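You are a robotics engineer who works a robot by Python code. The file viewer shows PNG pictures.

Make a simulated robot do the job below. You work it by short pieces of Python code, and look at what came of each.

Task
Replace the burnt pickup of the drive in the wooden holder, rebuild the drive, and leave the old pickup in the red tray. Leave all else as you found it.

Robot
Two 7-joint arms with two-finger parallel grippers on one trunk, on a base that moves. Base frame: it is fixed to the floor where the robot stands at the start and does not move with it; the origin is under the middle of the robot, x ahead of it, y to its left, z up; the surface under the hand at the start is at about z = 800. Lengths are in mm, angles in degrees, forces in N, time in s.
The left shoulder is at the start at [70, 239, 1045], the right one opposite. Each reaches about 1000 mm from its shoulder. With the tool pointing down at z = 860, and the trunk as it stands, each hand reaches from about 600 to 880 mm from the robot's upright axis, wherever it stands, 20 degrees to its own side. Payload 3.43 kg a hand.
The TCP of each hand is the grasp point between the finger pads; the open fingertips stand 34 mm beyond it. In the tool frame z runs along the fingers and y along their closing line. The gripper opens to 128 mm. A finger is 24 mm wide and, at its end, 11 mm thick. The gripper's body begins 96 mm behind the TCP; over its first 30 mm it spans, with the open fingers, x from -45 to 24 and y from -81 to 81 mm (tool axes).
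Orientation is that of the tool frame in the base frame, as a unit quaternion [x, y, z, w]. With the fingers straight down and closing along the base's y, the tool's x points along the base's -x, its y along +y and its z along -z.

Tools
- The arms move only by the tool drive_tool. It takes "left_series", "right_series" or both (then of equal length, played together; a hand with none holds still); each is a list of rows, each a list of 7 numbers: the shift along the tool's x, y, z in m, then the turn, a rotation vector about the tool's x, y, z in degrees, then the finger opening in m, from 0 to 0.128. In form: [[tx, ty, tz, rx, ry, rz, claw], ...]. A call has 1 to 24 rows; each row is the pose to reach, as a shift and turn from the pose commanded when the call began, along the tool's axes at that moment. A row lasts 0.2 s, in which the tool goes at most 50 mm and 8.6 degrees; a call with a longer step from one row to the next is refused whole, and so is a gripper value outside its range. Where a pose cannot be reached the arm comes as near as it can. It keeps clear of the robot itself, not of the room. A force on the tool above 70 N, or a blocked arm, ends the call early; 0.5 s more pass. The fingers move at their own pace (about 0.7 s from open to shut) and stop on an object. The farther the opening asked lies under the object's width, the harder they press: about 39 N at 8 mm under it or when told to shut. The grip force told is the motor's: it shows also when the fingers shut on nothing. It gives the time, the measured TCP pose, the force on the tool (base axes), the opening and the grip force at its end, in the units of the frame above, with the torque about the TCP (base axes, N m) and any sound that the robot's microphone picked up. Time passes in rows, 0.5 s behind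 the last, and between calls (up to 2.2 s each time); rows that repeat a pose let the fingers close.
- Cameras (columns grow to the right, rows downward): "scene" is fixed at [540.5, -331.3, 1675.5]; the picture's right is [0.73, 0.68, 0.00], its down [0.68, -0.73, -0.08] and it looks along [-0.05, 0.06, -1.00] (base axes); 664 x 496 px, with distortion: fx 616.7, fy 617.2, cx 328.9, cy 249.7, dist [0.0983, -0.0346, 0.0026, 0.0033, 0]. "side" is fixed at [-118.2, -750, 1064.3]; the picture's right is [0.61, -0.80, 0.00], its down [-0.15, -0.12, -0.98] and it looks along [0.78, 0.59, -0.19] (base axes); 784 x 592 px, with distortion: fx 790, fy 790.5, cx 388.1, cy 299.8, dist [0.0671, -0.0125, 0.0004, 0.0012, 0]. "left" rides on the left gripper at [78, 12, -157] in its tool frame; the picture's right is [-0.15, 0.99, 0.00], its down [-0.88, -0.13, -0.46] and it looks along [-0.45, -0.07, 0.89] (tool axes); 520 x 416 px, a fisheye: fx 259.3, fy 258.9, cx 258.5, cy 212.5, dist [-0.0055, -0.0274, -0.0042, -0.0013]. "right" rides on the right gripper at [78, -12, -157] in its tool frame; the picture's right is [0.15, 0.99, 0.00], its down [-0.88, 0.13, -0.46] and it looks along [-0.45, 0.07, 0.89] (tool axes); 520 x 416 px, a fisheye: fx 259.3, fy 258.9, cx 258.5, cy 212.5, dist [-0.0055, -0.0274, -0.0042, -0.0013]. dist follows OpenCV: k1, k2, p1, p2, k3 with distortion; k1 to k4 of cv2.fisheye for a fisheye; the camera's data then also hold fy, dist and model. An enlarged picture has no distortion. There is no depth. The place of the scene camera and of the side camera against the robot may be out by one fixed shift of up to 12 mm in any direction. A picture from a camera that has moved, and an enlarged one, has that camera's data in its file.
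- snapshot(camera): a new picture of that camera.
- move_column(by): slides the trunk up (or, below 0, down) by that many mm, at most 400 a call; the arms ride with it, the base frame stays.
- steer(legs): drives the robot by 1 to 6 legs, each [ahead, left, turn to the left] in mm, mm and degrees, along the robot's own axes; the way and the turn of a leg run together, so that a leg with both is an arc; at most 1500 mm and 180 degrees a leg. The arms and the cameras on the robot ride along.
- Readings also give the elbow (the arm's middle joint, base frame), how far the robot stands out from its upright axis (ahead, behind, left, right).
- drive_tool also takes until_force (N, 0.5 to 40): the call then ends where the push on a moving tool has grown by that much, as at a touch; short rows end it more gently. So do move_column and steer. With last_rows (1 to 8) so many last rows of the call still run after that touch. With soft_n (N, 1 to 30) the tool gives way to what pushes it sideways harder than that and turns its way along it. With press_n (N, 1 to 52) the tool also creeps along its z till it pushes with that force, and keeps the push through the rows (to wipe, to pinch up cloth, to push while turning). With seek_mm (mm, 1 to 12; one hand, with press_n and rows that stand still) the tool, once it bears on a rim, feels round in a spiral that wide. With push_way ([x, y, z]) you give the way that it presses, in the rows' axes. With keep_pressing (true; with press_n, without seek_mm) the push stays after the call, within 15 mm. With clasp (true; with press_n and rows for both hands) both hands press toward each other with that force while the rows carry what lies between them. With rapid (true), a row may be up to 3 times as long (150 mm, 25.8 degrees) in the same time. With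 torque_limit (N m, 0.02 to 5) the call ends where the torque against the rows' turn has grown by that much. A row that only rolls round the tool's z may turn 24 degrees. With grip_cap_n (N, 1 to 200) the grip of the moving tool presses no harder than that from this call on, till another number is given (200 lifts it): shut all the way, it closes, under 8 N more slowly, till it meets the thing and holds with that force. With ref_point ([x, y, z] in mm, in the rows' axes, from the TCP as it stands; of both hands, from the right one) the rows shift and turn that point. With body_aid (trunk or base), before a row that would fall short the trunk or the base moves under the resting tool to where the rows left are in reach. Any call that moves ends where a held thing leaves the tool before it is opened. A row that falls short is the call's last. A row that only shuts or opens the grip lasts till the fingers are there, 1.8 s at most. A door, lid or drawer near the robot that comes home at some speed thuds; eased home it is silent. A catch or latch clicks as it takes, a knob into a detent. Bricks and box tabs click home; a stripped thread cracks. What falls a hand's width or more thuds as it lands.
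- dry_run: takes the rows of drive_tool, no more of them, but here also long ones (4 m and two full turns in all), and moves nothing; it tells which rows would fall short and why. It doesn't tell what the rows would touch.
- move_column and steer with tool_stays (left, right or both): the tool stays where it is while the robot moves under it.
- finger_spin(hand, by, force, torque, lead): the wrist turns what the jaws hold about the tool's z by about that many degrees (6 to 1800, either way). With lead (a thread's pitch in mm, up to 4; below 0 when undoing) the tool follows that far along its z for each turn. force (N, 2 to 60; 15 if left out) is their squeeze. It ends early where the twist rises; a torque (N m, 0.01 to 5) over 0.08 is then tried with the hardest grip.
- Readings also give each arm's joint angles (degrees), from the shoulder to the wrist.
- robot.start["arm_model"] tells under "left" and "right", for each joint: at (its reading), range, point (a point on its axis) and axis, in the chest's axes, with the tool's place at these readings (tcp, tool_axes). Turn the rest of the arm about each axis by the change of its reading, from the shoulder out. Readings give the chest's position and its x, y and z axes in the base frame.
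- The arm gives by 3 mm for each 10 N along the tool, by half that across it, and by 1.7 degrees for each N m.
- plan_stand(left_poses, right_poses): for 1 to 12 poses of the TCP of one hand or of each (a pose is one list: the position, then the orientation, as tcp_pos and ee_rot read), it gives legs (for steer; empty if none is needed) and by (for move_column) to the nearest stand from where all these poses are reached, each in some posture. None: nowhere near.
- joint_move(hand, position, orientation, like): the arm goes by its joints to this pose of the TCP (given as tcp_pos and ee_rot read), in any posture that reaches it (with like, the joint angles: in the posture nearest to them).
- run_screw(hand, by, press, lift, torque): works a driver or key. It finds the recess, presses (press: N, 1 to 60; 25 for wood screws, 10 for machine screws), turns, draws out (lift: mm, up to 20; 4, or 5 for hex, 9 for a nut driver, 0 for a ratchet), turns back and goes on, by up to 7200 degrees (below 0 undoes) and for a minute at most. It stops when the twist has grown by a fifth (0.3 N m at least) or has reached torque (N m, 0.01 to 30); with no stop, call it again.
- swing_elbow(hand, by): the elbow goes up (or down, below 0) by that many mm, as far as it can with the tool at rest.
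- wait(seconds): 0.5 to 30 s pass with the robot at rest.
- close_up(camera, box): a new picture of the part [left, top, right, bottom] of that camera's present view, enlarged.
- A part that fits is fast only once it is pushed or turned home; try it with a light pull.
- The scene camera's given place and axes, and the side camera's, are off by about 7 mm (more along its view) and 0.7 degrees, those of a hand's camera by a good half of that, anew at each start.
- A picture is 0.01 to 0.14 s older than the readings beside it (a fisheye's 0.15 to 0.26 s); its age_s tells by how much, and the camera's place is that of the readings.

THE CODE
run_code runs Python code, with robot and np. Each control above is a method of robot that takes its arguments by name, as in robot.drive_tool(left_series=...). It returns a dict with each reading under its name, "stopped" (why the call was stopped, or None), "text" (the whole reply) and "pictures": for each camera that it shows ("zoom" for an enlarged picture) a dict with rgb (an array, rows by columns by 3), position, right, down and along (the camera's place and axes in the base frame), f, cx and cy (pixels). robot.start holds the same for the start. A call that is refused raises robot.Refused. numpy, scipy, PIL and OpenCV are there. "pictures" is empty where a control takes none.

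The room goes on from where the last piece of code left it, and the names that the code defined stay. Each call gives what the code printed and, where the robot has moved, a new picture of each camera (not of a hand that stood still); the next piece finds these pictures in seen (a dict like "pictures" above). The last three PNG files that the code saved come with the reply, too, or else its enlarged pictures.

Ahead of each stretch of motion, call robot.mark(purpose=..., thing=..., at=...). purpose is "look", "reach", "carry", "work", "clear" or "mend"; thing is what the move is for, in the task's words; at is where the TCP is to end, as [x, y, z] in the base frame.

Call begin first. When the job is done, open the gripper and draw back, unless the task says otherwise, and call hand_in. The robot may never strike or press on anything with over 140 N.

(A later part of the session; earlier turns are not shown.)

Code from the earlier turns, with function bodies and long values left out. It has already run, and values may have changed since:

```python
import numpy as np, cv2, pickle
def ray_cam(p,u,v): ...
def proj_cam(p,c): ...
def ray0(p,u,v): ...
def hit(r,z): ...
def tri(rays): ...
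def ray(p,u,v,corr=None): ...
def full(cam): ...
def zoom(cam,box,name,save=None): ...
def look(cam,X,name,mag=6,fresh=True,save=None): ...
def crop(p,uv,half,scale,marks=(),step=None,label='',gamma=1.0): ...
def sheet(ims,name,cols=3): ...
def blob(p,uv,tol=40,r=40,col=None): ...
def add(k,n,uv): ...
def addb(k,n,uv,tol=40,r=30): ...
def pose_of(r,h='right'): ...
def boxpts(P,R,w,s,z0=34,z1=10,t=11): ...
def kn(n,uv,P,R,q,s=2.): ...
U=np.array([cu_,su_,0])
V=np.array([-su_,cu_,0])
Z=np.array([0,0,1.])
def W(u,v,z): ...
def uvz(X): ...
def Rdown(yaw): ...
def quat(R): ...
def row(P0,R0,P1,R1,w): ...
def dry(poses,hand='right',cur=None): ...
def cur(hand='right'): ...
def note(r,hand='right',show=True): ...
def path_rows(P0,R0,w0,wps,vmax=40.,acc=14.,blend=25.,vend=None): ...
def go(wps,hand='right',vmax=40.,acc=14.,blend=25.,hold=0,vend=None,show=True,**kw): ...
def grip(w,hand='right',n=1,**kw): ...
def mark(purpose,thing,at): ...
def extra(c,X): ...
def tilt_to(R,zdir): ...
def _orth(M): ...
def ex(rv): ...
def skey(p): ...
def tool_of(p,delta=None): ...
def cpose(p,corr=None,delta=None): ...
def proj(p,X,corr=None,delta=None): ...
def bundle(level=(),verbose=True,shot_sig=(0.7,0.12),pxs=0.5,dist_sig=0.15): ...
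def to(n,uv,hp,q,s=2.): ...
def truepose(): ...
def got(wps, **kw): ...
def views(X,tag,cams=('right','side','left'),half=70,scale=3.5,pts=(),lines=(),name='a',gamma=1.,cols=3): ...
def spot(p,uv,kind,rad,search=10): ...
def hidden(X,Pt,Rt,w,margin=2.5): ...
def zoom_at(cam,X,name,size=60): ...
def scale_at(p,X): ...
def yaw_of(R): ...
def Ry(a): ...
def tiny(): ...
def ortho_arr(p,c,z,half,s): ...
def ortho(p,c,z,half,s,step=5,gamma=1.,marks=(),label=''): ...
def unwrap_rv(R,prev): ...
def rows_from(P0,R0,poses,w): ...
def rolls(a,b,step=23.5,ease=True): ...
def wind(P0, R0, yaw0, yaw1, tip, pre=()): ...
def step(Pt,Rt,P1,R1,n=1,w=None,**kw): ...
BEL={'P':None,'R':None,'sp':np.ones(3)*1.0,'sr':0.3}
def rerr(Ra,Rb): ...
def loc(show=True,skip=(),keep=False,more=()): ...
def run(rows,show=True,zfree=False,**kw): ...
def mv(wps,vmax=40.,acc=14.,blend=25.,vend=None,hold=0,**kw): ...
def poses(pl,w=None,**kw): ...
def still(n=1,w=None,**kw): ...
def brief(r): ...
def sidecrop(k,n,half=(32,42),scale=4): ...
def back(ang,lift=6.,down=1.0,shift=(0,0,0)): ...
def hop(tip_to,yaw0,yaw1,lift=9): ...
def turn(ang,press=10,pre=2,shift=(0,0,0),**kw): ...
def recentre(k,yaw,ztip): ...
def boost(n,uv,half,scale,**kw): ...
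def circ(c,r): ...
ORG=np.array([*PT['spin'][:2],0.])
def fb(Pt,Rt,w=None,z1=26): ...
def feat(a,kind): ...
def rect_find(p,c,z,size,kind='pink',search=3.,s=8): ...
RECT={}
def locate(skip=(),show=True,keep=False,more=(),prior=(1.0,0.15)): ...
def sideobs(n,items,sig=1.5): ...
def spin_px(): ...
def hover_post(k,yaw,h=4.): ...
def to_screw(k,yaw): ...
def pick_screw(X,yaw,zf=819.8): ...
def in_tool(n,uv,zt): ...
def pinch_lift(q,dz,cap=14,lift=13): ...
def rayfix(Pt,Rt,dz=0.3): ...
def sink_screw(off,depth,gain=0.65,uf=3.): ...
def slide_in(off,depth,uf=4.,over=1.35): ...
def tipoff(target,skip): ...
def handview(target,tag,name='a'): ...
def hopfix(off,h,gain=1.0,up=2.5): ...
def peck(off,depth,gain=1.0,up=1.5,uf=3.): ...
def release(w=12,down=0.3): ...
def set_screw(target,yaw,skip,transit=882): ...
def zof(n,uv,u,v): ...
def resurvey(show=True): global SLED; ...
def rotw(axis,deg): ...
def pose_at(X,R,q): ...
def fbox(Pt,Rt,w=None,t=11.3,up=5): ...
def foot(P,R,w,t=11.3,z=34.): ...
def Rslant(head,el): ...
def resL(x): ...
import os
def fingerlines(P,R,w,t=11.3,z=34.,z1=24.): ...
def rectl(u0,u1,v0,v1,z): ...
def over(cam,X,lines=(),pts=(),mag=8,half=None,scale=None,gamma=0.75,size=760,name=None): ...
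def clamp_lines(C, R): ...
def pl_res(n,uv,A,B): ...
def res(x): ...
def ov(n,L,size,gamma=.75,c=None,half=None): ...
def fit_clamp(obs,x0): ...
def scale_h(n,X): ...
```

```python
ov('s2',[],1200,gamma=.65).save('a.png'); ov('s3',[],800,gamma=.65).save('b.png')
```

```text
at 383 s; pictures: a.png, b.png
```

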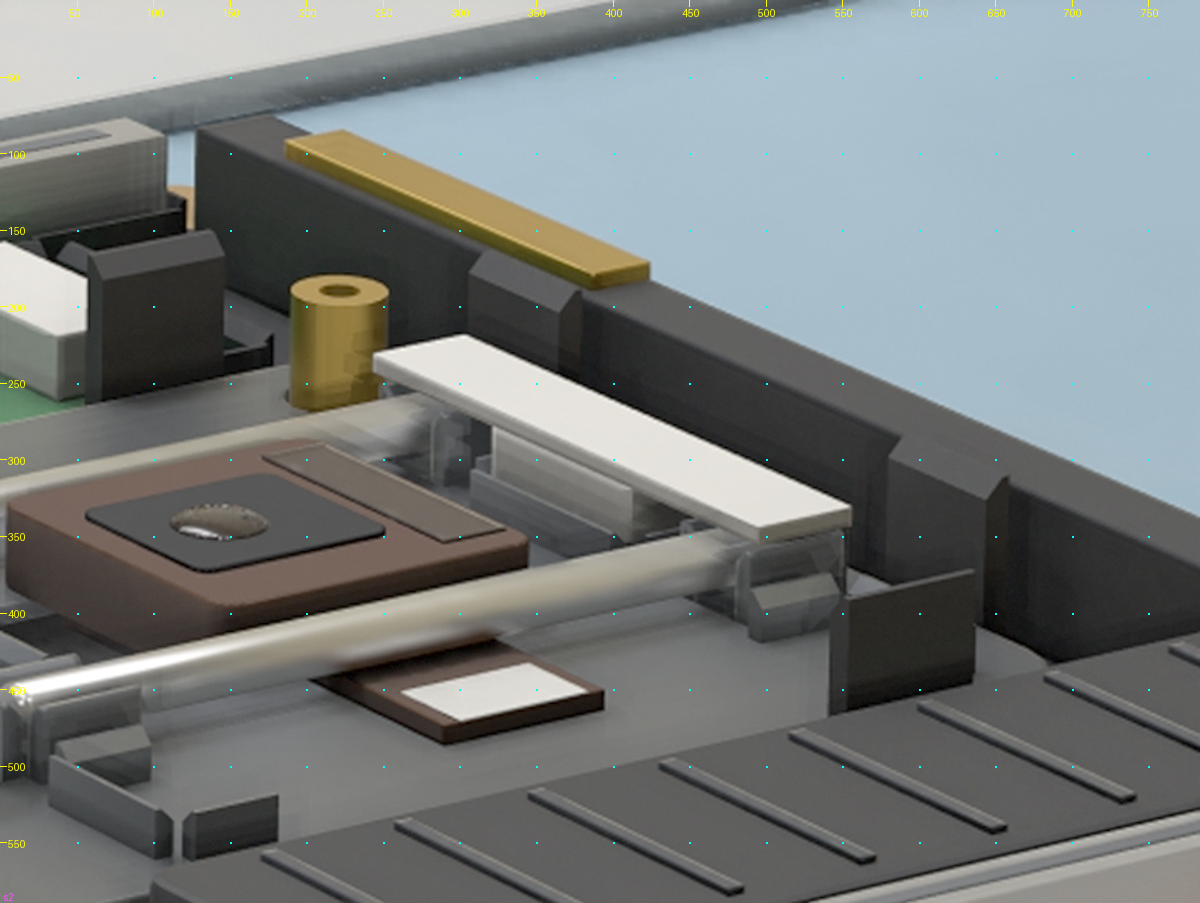

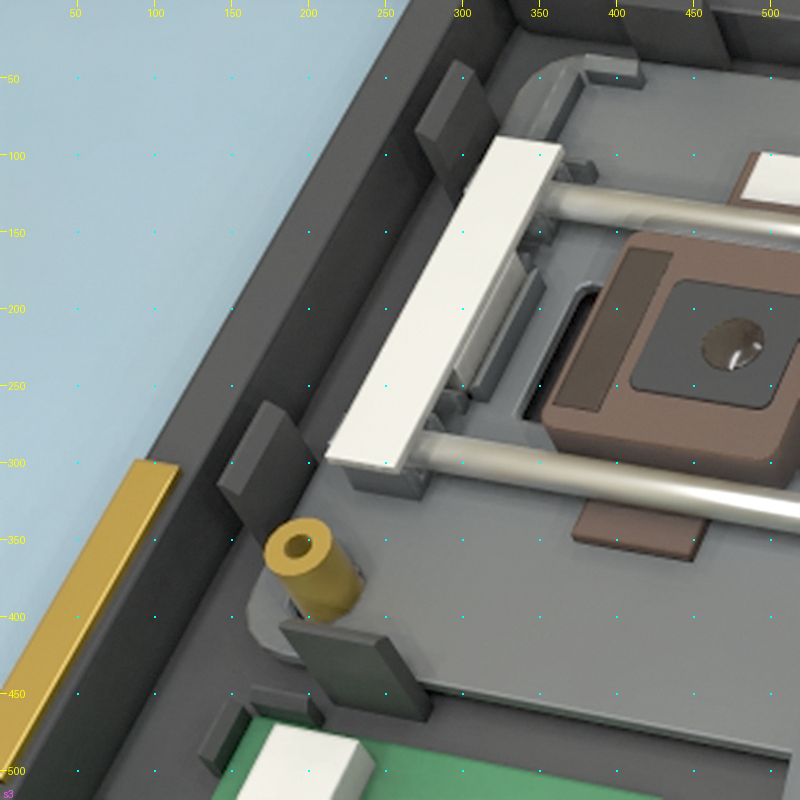

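```python
def Ratt(psi,th,phi):
    # psi: yaw; th: front end of the fingertips raised; phi: +v finger lower
    return Ry(psi)@ex(np.array([0,1,0.])*SG_TH*th)@ex(np.array([1,0,0.])*SG_PH*phi)
SG_TH=1;SG_PH=1
if Ratt(0,10,0)[2,0]<0: SG_TH=-1
if Ratt(0,0,10)[2,1]>0: SG_PH=-1
def boxs(u0,u1,v0,v1,z0,z1,d=0.4):
    us=np.linspace(u0,u1,max(2,int((u1-u0)/d)+1)); vs=np.linspace(v0,v1,max(2,int((v1-v0)/d)+1)); zs=np.linspace(z0,z1,max(2,int((z1-z0)/d)+1))
    o=[(u,v,z1) for u in us for v in vs]+[(u,v,z) for u in us for v in(v0,v1) for z in zs]+[(u,v,z) for u in(u0,u1) for v in vs for z in zs]
    return np.array(o)
def cylz(u,v,r,z0,z1): return np.array([(u+q*np.cos(a),v+q*np.sin(a),z) for a in np.linspace(0,6.283,40) for q,z in [(r,zz) for zz in np.arange(z0,z1+.01,.4)]+[(r,z1),(r/2,z1),(0,z1)]])
def rodu(v,u0=17.7,u1=67.7,z=814.7): return np.array([(u,v+1.5*np.cos(a),z+1.5*np.sin(a)) for u in np.arange(u0,u1,.4) for a in np.linspace(-1,4.14,22)])
OB={'bossC':cylz(65.7,25.25,2.7,812,817.6),'tabL':np.vstack([boxs(54.7,62.8,31.5,32.9,812,818.4),boxs(54.7,62.8,32.7,32.9,818,819.8)]),'tabR':np.vstack([boxs(54.7,62.8,-32.5,-31.0,812,818.4),boxs(54.7,62.8,-32.5,-32.3,818,819.8)]),
'rtabL':boxs(72.1,73.7,14,22.2,812,819.7),'rtabR':boxs(72.1,73.7,-21.8,-13.5,812,819.7),
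'lsg':np.vstack([boxs(61,66,-17.7,-16.5,812,814.75),boxs(61,66,-28.4,-27.2,812,814.75),boxs(66.2,67.5,-27,-18,812,814.75)]),
'lsgF':np.vstack([boxs(17.6,23,-17.7,-16.5,812,814.75),boxs(17.6,23,-28.4,-27.2,812,814.75),boxs(16.2,17.5,-27,-18,812,814.75)]),
'rodL':rodu(13.2),'rodR':rodu(-12.8),'forkL':boxs(61.7,67.7,10.5,15.8,812,815.6),'forkR':boxs(61.7,67.7,-15.5,-10.2,812,815.6),
'pick':boxs(33,53,-9.7,10.3,812,816.3,.8),'wings':boxs(38.1,48.2,-21.5,17.4,811.7,812.8,.8),'sled':boxs(10,72,-30.5,31,811,811.65,1.5),'wall':boxs(77.7,82,-50,50,812,816.7,1)}
def clear(P,R,w,obs=None,t=11.3,zt=34.3):
    out={}
    for k,pts in (obs or OB).items():
        X=ORG+pts[:,:1]*U+pts[:,1:2]*V+pts[:,2:]*Z; q=(X-P)@R
        d=np.c_[np.abs(q[:,0])-12,np.abs(np.abs(q[:,1])-w/2-t/2)-t/2,q[:,2]-zt]
        s=np.linalg.norm(np.clip(d,0,None),axis=1)+np.minimum(d.max(1),0); out[k]=round(float(s.min()),2)
    return out
A=W(61.7,16.6,817.1); B=W(67.7,-16.3,817.1)
def rear_pose(psi,th,phi,ma=2.0,db=2.0):
    R=Ratt(psi,th,phi); a=R.T@A; b=R.T@B
    p=np.array([a[0]+12-ma,(a[1]+b[1])/2,b[2]-34+db]); P=R@p
    return P,R,a[1]-b[1],a-p,b-p
for args in [(8,13,2.5),(6,10,2.5),(10,15,2.5),(8,13,0),(8,20,2.5),(10,25,2.5)]:
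    P,R,w,a,b=rear_pose(*args)
    print(args,uvz(P),'w %.1f'%w,'A',a,'B',b)
    print('   shut',{k:v for k,v in clear(P,R,w-.8).items() if v<2.5}); print('   open',{k:v for k,v in clear(P+R[:,1]*.4,R,w+3).items() if v<2.5})
```

```text
(8, 13, 2.5) [ 61.21   1.04 850.09] w 33.4 A [-10.    16.7   30.85] B [-11.33 -16.7   32.  ]
   shut {'bossC': 0.29, 'tabR': 1.78, 'rtabR': 2.24, 'lsg': 0.16, 'rodL': 0.37, 'rodR': 1.74, 'forkL': 0.24, 'forkR': 0.45, 'sled': 1.21}
   open {'bossC': 0.29, 'tabL': 1.42, 'tabR': 0.4, 'rtabR': 2.24, 'lsg': 0.16, 'rodL': 2.27, 'forkR': 1.95, 'sled': 1.18}
(6, 10, 2.5) [ 58.98   0.93 850.04] w 33.3 A [-10.    16.67  30.98] B [-12.49 -16.67  32.  ]
   shut {'bossC': 0.06, 'tabR': 2.28, 'lsg': 0.25, 'rodL': 0.48, 'rodR': 1.81, 'forkL': 0.26, 'forkR': 0.55, 'sled': 1.49}
   open {'bossC': 0.06, 'tabL': 1.46, 'tabR': 0.78, 'lsg': 0.25, 'rodL': 2.39, 'forkR': 2.05, 'sled': 1.3}
(10, 15, 2.5) [ 62.83   1.21 849.91] w 33.4 A [-10.    16.71  30.59] B [-10.19 -16.71  32.  ]
   shut {'bossC': 0.52, 'tabR': 1.52, 'rtabR': 0.78, 'lsg': 0.17, 'rodL': 0.13, 'rodR': 1.74, 'forkL': 0.24, 'forkR': 0.45, 'sled': 1.04}
   open {'bossC': 0.52, 'tabL': 1.39, 'tabR': 0.32, 'rtabR': 0.78, 'lsg': 0.17, 'rodL': 1.97, 'forkR': 1.95, 'sled': 0.86}
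(8, 13, 0) [ 61.57  -0.29 850.83] w 33.4 A [-10.    16.71  32.31] B [-11.33 -16.71  32.  ]
   shut {'bossC': 0.29, 'tabR': 1.85, 'rtabR': 2.24, 'lsg': 0.09, 'rodL': 1.26, 'rodR': 1.64, 'forkL': 0.39, 'forkR': 0.39}
   open {'bossC': 0.29, 'tabL': 1.51, 'tabR': 0.35, 'rtabR': 2.24, 'lsg': 0.09, 'forkR': 1.89}
(8, 20, 2.5) [ 65.27   1.62 850.32] w 33.4 A [-10.    16.7   31.01] B [-11.28 -16.7   32.  ]
   shut {'bossC': 0.15, 'tabR': 2.41, 'rtabR': 1.77, 'lsg': 0.13, 'rodL': 0.8, 'rodR': 1.74, 'forkL': 0.26, 'forkR': 0.45, 'sled': 1.35}
   open {'bossC': 0.15, 'tabL': 1.36, 'tabR': 1.05, 'rtabR': 1.77, 'lsg': 0.13, 'forkR': 1.95, 'sled': 1.25}
(10, 25, 2.5) [ 68.48   2.2  849.71] w 33.4 A [-10.    16.71  30.62] B [-10.18 -16.71  32.  ]
   shut {'bossC': 0.28, 'tabR': 2.48, 'rtabR': 0.14, 'lsg': 0.11, 'rodL': 0.61, 'rodR': 1.73, 'forkL': 0.23, 'forkR': 0.44, 'sled': 0.88}
   open {'bossC': 0.28, 'tabL': 1.3, 'tabR': 1.12, 'rtabR': 0.14, 'lsg': 0.11, 'forkR': 1.94, 'sled': 0.83}
at 383 s; pictures: none, as the robot has not moved
```

```python
Pl,Rl=cur('left')
mark('work','drive (hold the sled down)',Pl)
r=robot.drive_tool(left_series=[[0,0,0,0,0,0,0]]*3,press_n=30,push_way=[float(x) for x in Rl.T@np.array([0,0,-1.])]); note(r,'left'); print(r['left_elbow'])
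resurvey()
look('scene',W(62,0,817),'s1',12)
ortho('s1',(62,0),817.1,(19,38),18,step=2,gamma=.8).save('a.png')
```

```text
t384.3 P [ 435.8 -311.   847.6] uvz [ -8.81  24.58 847.6 ] rot(u,v,z) [-61.96  42.68  95.99] w 0.3 gf 0.0 F [0.5, 1.5, 26.6] T [-0.69, 0.0, -0.01] | stop: None ["left joints allow a turn about the tool's z of: [250.0, -150.0]"]
[467.5, 232.3, 876.3]
survey bC -0.01 -0.01 | w1 +0.01 -0.02 | w2 +0.00 -0.01 | w3 -0.00 -0.02 SLED [-0.29  0.29]
at 384 s; pictures: scene, side, a.png
```

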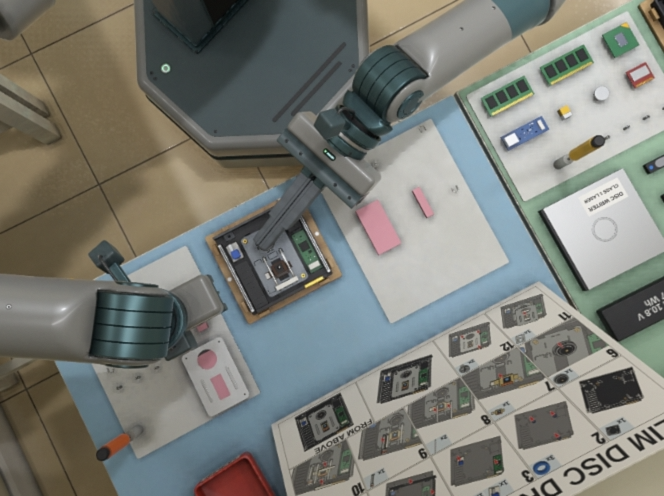

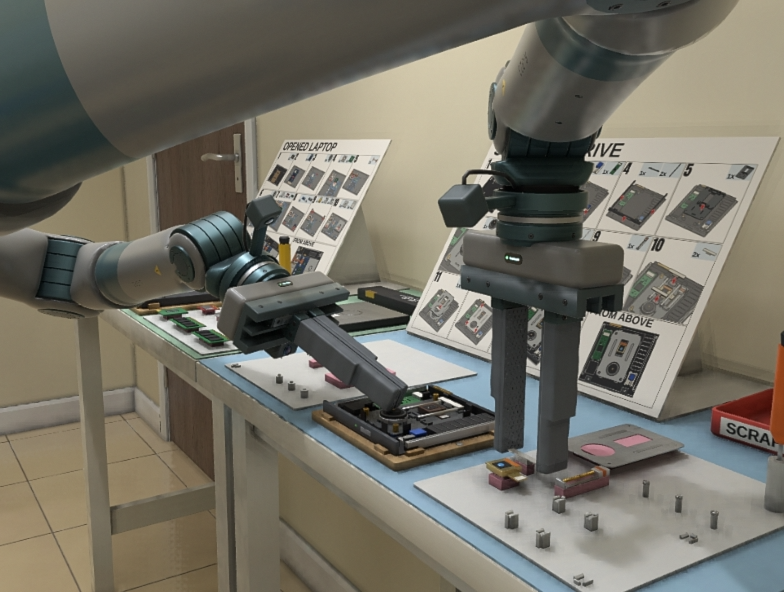

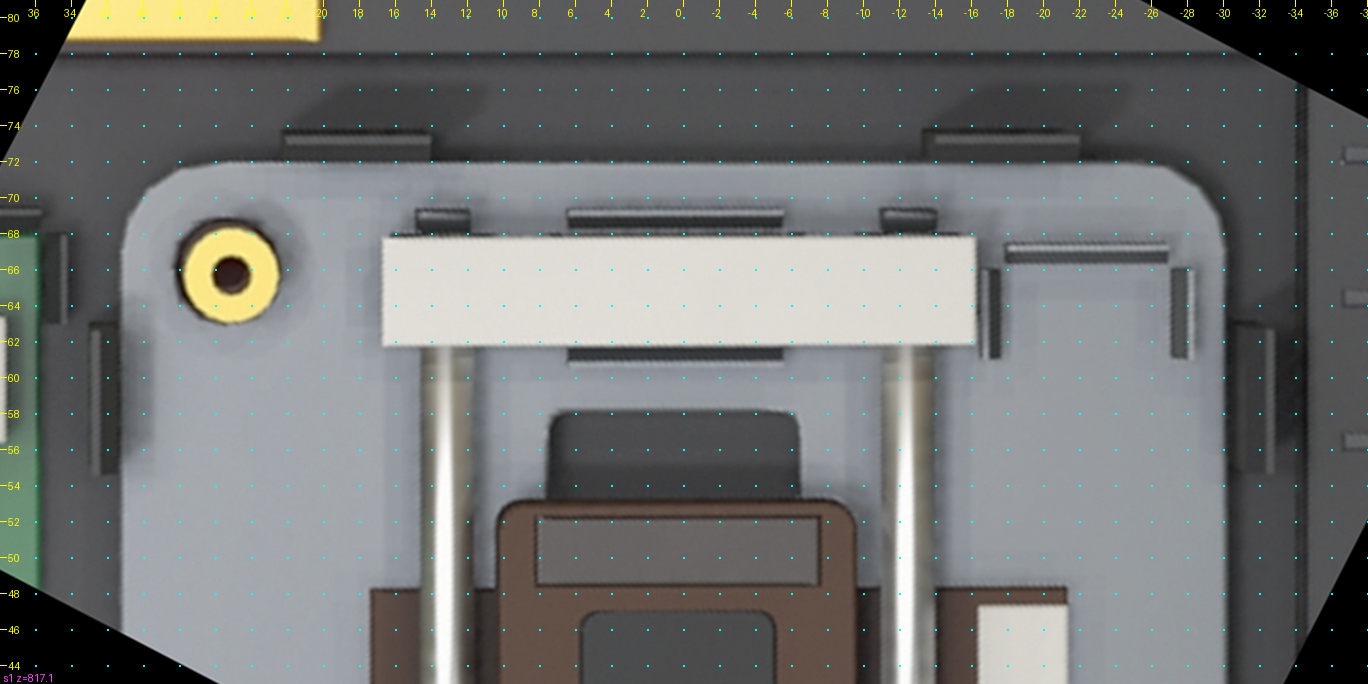

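```python
A=W(61.8,16.7,817.1); B=W(67.8,-16.25,817.1)
P_RC,R_RC,w_,a_,b_=rear_pose(9,17,2.5); print(uvz(P_RC),w_,a_,b_)
print('shut',{k:v for k,v in clear(P_RC,R_RC,w_-.8).items() if v<2.5}); print('open',{k:v for k,v in clear(P_RC+R_RC[:,1]*.4,R_RC,w_+3).items() if v<2.5})
mark('reach','rear clamp',P_RC)
H=P_RC+R_RC[:,1]*.4+Z*7.5-U*0.6
r=mv([(BEL['P']+Z*24,Ry(0),38),(H+Z*12-V*22,R_RC,36.6),(H,R_RC,36.6)],blend=[14,14],hold=3)
loc(show=2)
L=fingerlines(BEL['P'],BEL['R'],r['right_grip_width'])+[rectl(61.8,67.8,-16.25,16.7,817.1)]
sheet([over('side',W(58,-3,822),L,mag=10,size=900),over('right',W(58,0,819),L,mag=6,size=700)],'a',2)
over('left',W(58,15,822),L,mag=8,size=700).save('b.png')
print(r['left_ft_force'],r['left_elbow'],r['right_elbow'],r['right_joint angles'])
```

```text
[ 63.85   1.46 850.11] 33.460909731755464 [-10.    16.73  30.76] [-10.74 -16.73  32.  ]
shut {'bossC': 0.24, 'tabR': 2.01, 'rtabR': 1.21, 'lsg': 0.19, 'rodL': 0.55, 'rodR': 1.71, 'forkL': 0.32, 'forkR': 0.42, 'sled': 1.14}
open {'bossC': 0.24, 'tabL': 1.28, 'tabR': 0.72, 'rtabR': 1.21, 'lsg': 0.19, 'forkR': 1.92, 'sled': 1.07}
t386.4 P [ 495.4 -355.5  858. ] uvz [ 62.46   3.31 858.  ] rot(u,v,z) [-3.93 16.85  9.38] w 37.0 gf 0.1 F [0.3, -0.4, 0.4] T [0.03, -0.03, -0.04] | stop: None ["right joints allow a turn about the tool's z of: [310.0, -40.0]"]
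  located [ 62.36   3.16 858.53] lean(u,v) [-16.2   -5.25] yaw 9.84 delta [ 1.48  0.48 -0.84 -0.03 -0.06 -0.06] pinR:0.06 w1:0.27 f2:0.18 f5:0.13
  vs belief [-0.82  1.31  0.93] [-0.14  0.07  0.1 ]
[0.9, 0.0, 26.9] [466.5, 235.1, 877.7] [315.3, -531.5, 1237.7] [-46.2, 134.8, 31.5, 108.0, -54.0, 73.5, -133.1]
at 386 s; pictures: scene, right, side, a.png, b.png
```

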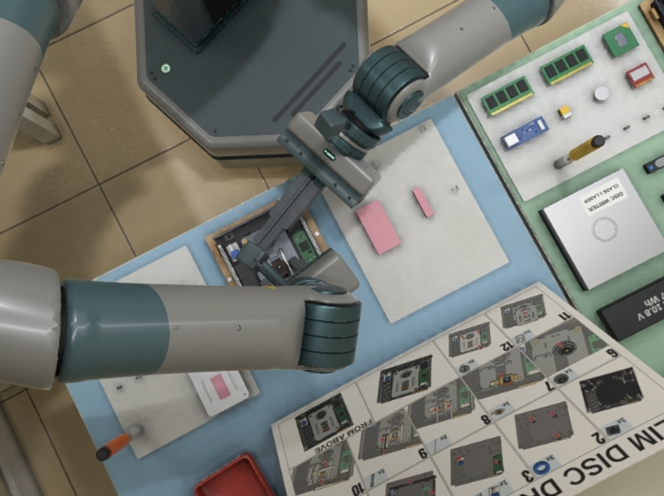

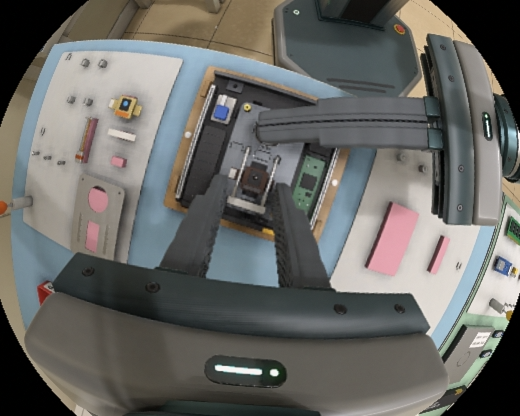

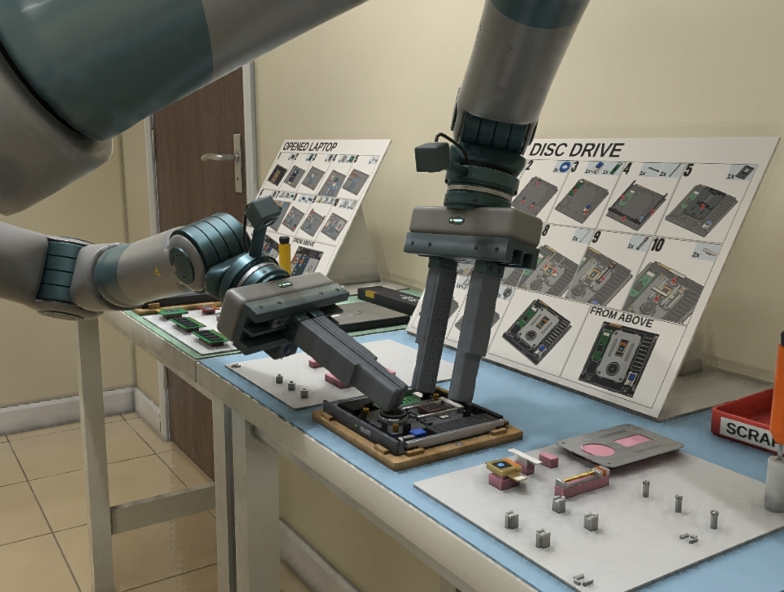

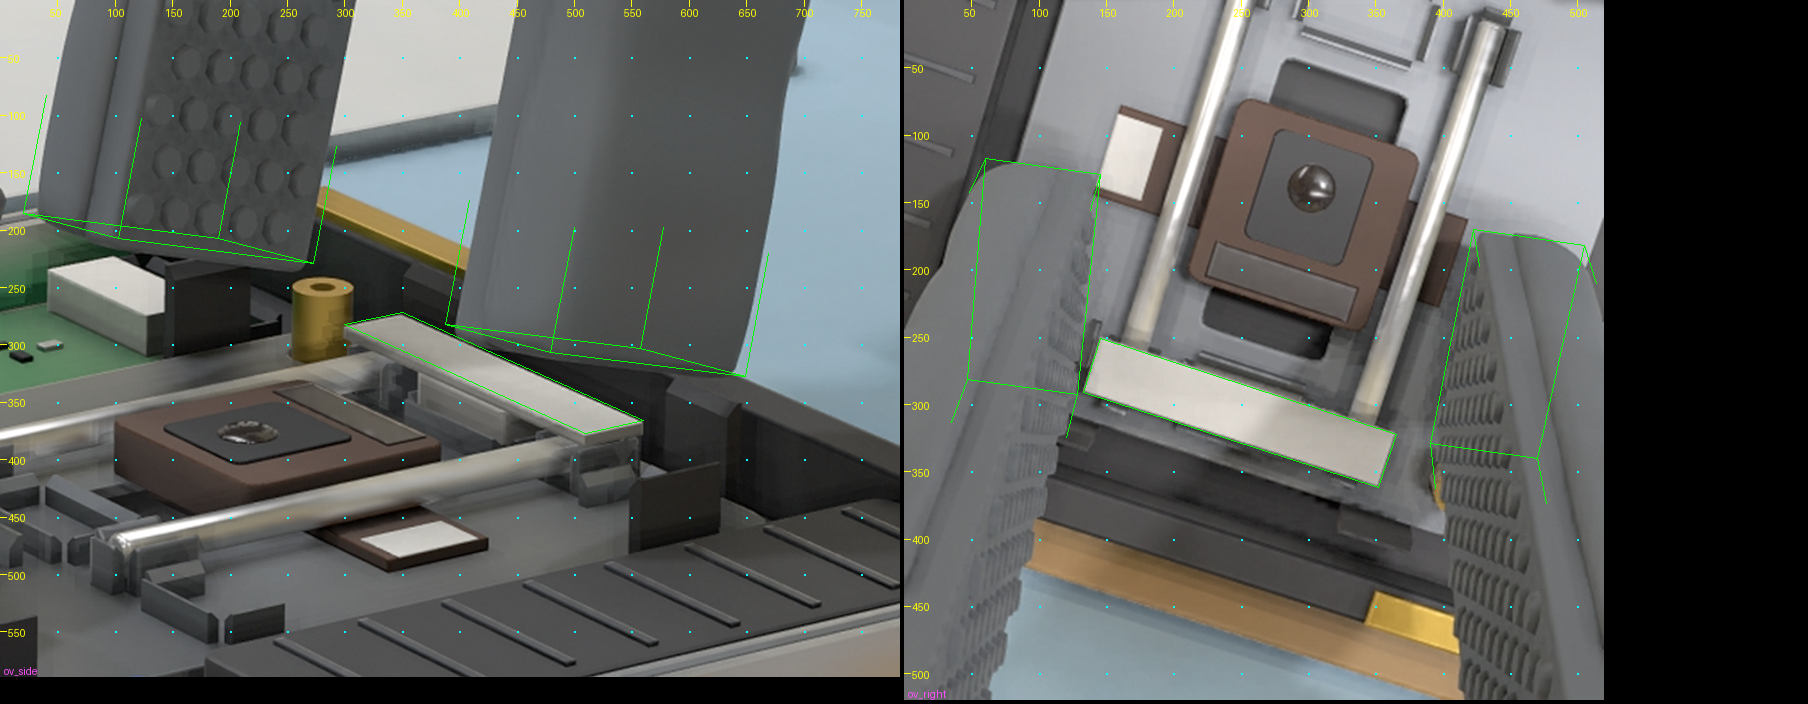

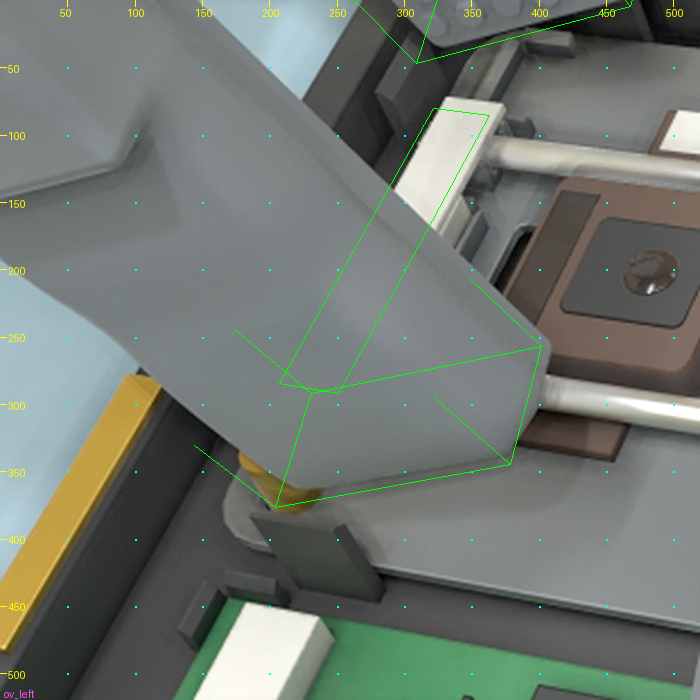

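```python
BEL['P'][2]-=0.6
T=P_RC+R_RC[:,1]*.3-U*0.3
r=poses([(T+Z*d,R_RC) for d in (6.8,5.6,4.0,2.4,1.2,0.4,0.1,0.1,0.1)],until_force=2.0)
loc(show=2)
print({k:v for k,v in clear(BEL['P'],BEL['R'],r['right_grip_width']).items() if v<2.5}, 'A',BEL['R'].T@(A-BEL['P']),'B',BEL['R'].T@(B-BEL['P']), r.get('right_mean force'))
L=fingerlines(BEL['P'],BEL['R'],r['right_grip_width'])+[rectl(61.8,67.8,-16.25,16.7,817.1)]
sheet([over('side',W(60,-3,818),L,mag=12,size=900),over('right',W(60,0,817),L,mag=8,size=700)],'a',2)
over('left',W(60,18,818),[],mag=10,size=700).save('b.png')
```

```text
t388.6 P [ 497.3 -358.5  852.4] uvz [ 65.28   1.15 852.4 ] rot(u,v,z) [-3.54 16.67  9.39] w 37.0 gf 0.0 F [-0.7, 1.0, 1.0] T [0.01, 0.03, 0.01] | stop: stopped in row 9 (right hand): the force on the tool changed by as much as was asked; the commanded pose now lies on the row's line, as far along as the tool got ["right joints allow a turn about the tool's z of: [310.0, -40.0]", "stopped in row 9 (right hand): the force on the tool changed by as much as was asked; the commanded pose now lies on the row's line, as far along as the tool got"]
  located [ 64.2    0.87 851.45] lean(u,v) [-16.14  -5.01] yaw 9.76 delta [ 0.16  0.27 -0.21  0.23 -0.04  0.03] pinR:0.12 w1:0.13 f2:0.20 f5:0.10
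  vs belief [ 0.71 -0.88 -0.95] [0.09 0.01 0.03]
{'bossC': 0.4, 'tabL': 2.07, 'tabR': 0.46, 'rtabR': 1.32, 'lsg': 1.56, 'forkL': 1.91, 'sled': 2.4} A [-10.15  17.37  32.11] B [-10.86 -16.09  33.3 ] [-0.09, 0.69, 1.69]
at 389 s; pictures: scene, right, side, a.png, b.png
```

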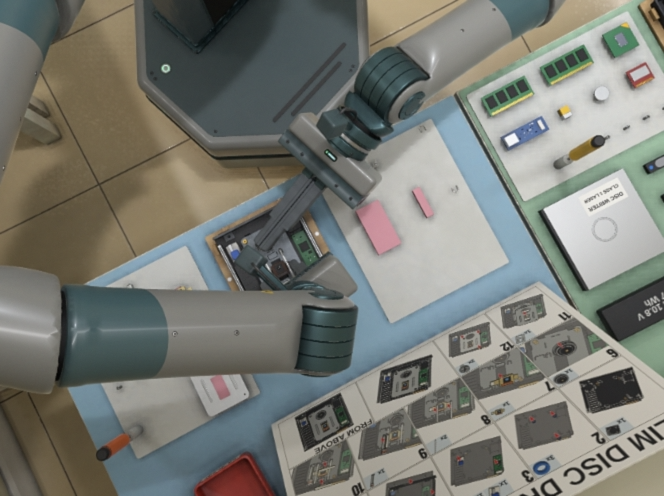

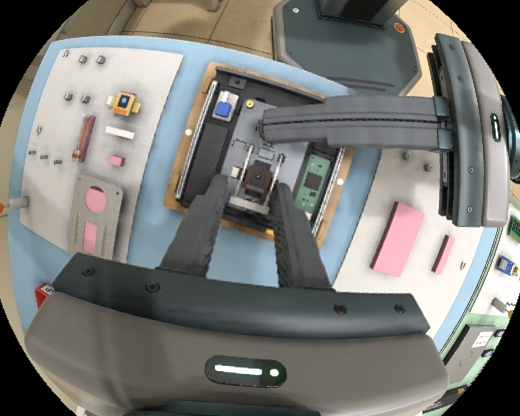

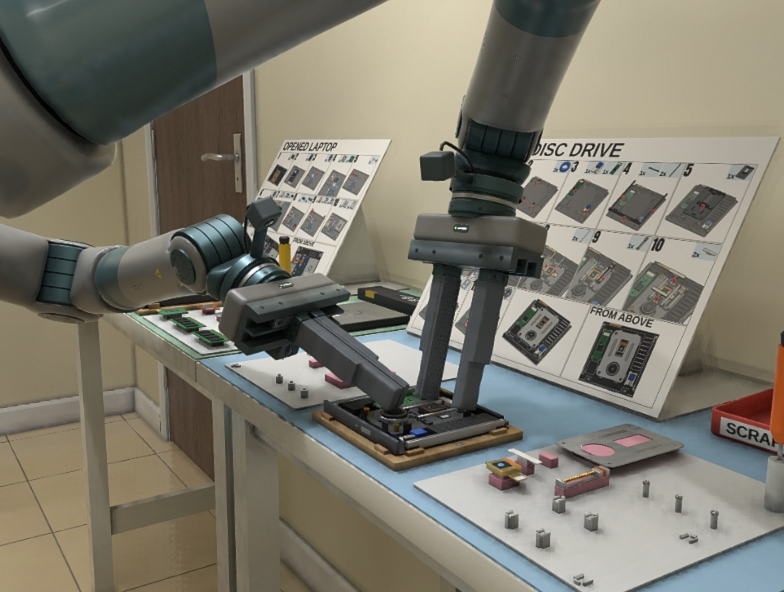

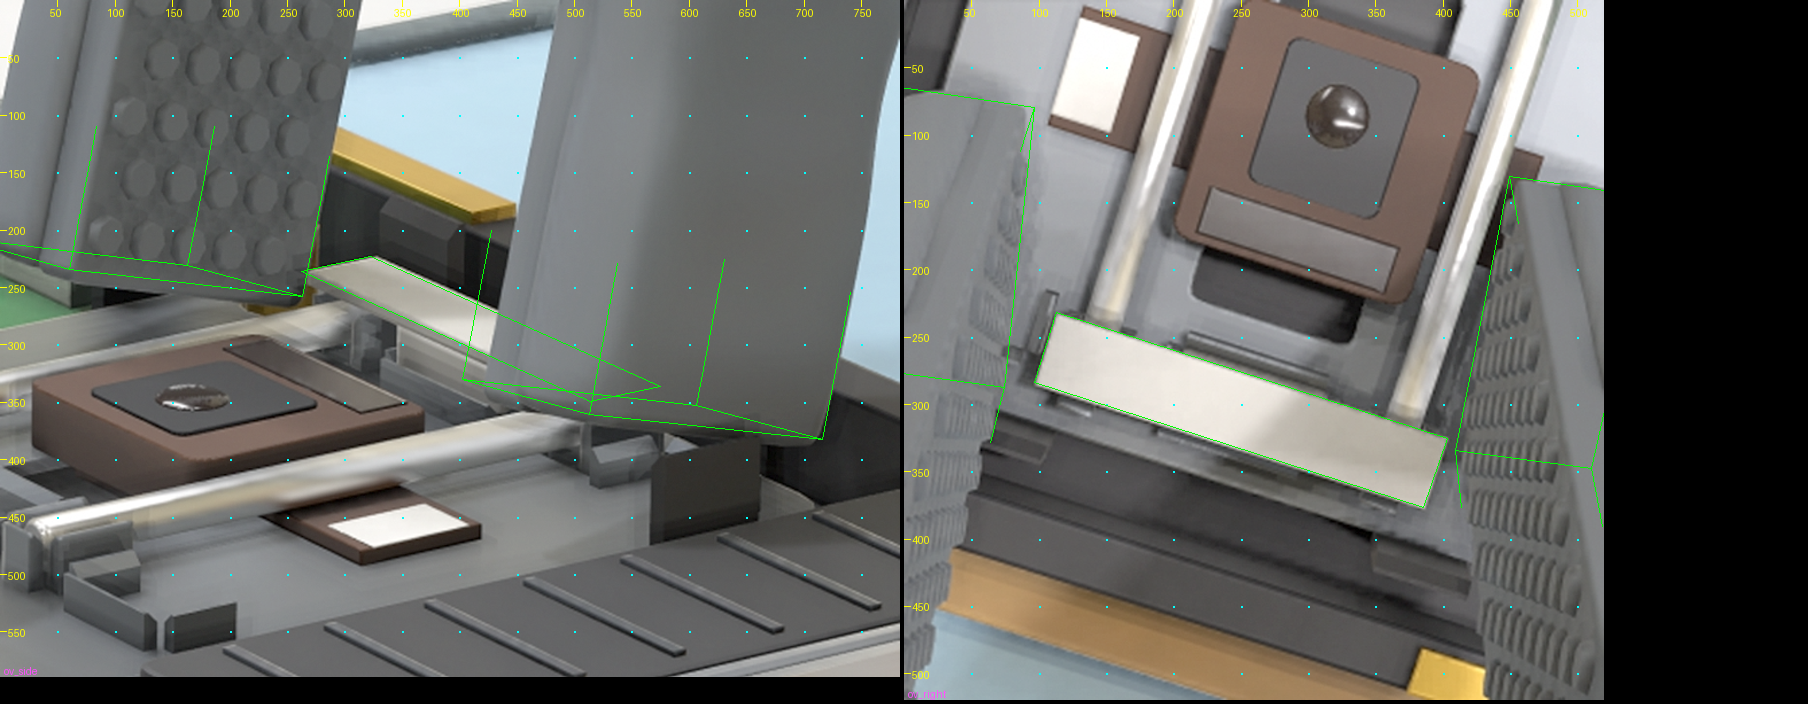

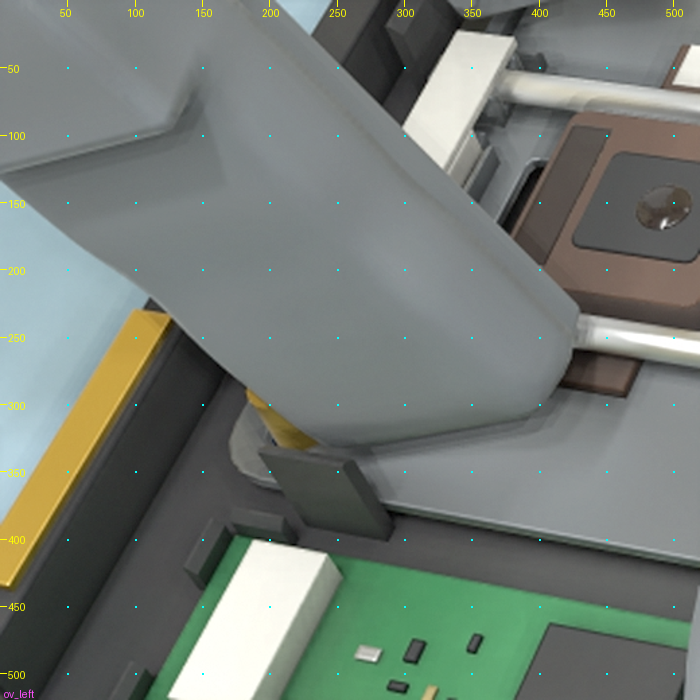

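```python
P0=BEL['P'].copy(); R0=BEL['R'].copy()
r=poses([(P0+V*.7-U*.15+Z*0.2,R0),(P0+V*.8-U*.2-Z*0.2,R0),(P0+V*.8-U*.2-Z*0.6,R0),(P0+V*.8-U*.2-Z*0.6,R0),(P0+V*.8-U*.2-Z*0.6,R0)],until_force=2.5)
loc(show=2)
print({k:v for k,v in clear(BEL['P']-Z*.4,BEL['R'],r['right_grip_width']).items() if v<2.5}, 'A',BEL['R'].T@(A-BEL['P']+Z*.4),'B',BEL['R'].T@(B-BEL['P']+Z*.4), r.get('right_mean force'))
L=fingerlines(BEL['P'],BEL['R'],r['right_grip_width'])+[rectl(61.8,67.8,-16.25,16.7,817.1)]
sheet([over('side',W(60,-3,818),L,mag=12,size=900),over('right',W(60,0,817),L,mag=8,size=700)],'a',2)
```

```text
t389.8 P [ 495.8 -358.2  852. ] uvz [ 63.77   0.91 852.  ] rot(u,v,z) [-3.52 16.56  9.39] w 37.1 gf 0.1 F [0.3, -0.2, 0.2] T [-0.02, 0.02, -0.02] | stop: None ["right joints allow a turn about the tool's z of: [310.0, -40.0]"]
  located [ 63.84   1.33 851.  ] lean(u,v) [-16.13  -4.98] yaw 9.79 delta [-0.55  1.12 -1.35  0.19  0.14 -0.02] pinR:0.17 w1:0.33 f2:0.21 f5:0.14
  vs belief [-0.16 -0.34  0.15] [ 0.04 -0.01  0.03]
{'bossC': 0.43, 'tabL': 1.45, 'tabR': 0.24, 'rtabR': 1.32, 'lsg': 0.64, 'sled': 1.59} A [-10.18  16.8   31.25] B [-10.86 -16.67  32.43] [0.05, -0.21, 0.09]
at 390 s; pictures: scene, side, a.png
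```

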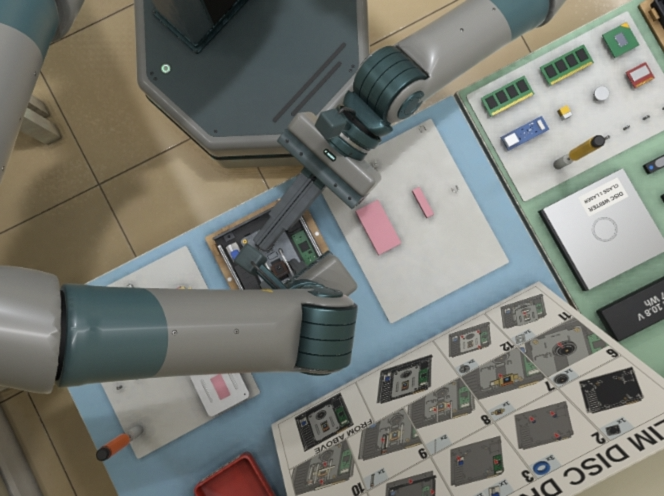

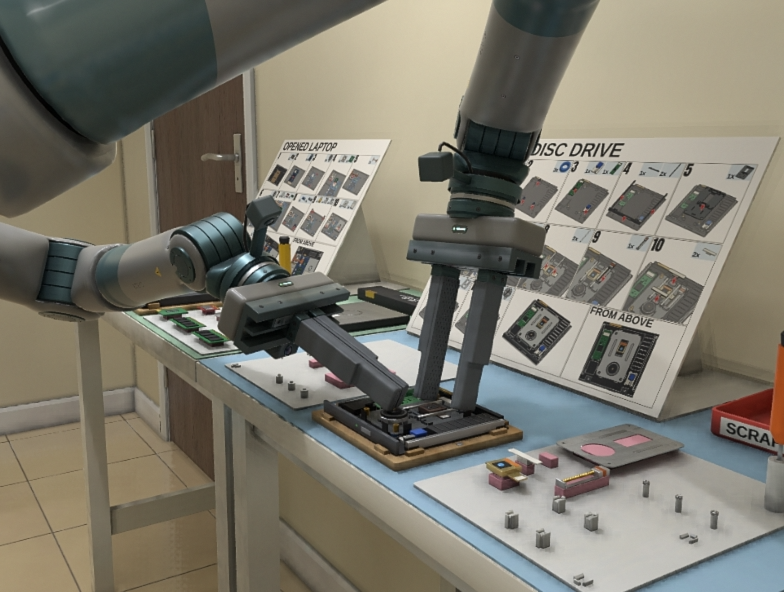

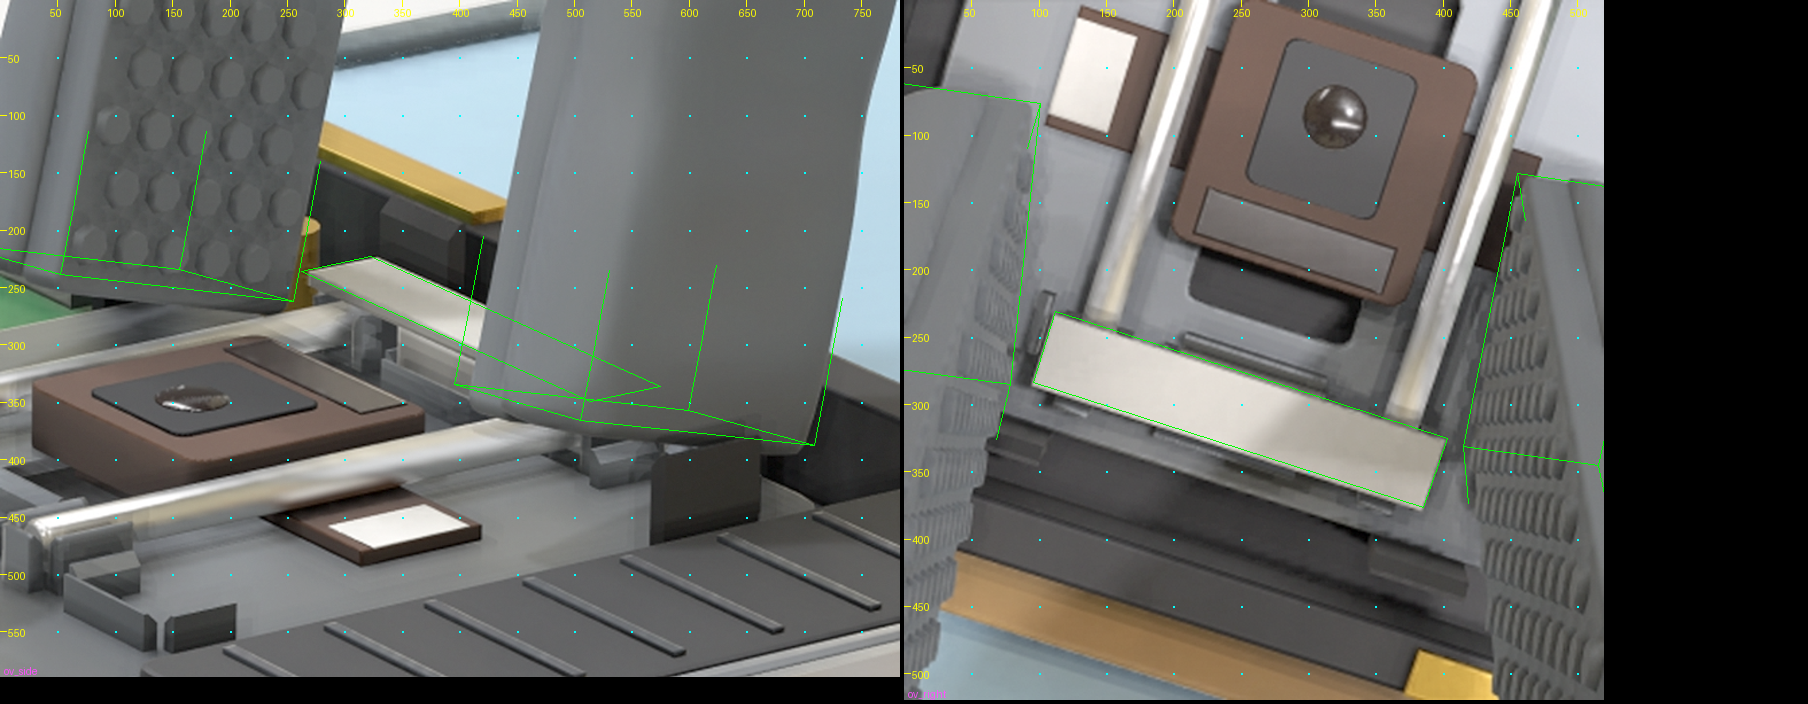

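```python
P0=BEL['P'].copy(); R0=BEL['R'].copy()
mark('work','rear clamp',P0)
d=R0.T@(U*.35)/1000
r=run([[*map(float,d),0,0,0,0.0345],[*map(float,d),0,0,0,0.031]]+[[*map(float,d),0,0,0,0.0277]]*3,grip_cap_n=22)
loc(show=2)
print('A',BEL['R'].T@(A-BEL['P']+Z*.8),'B',BEL['R'].T@(B-BEL['P']+Z*.8), r.get('right_mean force'))
L=fingerlines(BEL['P'],BEL['R'],r['right_grip_width'])+[rectl(61.8,67.8,-16.25,16.7,817.1)]
sheet([over('side',W(60,3,818),[],mag=14,size=900),over('right',W(62,0,817),[],mag=8,size=700)],'a',2)
```

```text
t391.4 P [ 496.4 -358.   851.2] uvz [ 64.26   1.31 851.2 ] rot(u,v,z) [-3.36 16.96  9.49] w 32.5 gf 22.7 F [-0.5, -0.5, -0.7] T [-0.01, -0.01, -0.01] | stop: None ["right joints allow a turn about the tool's z of: [310.0, -40.0]"]
  located [ 64.66   1.56 851.  ] lean(u,v) [-16.17  -4.89] yaw 9.86 delta [ 0.87 -0.63 -1.46  0.18 -0.2   0.01] pinR:0.11 w1:0.39 f2:0.30 f5:0.18
  vs belief [0.47 0.22 0.  ] [0.11 0.05 0.07]
A [-9.3  16.63 31.14] B [ -9.92 -16.83  32.26] [-0.02, -0.34, 0.15]
at 391 s; pictures: scene, right, side, a.png
```

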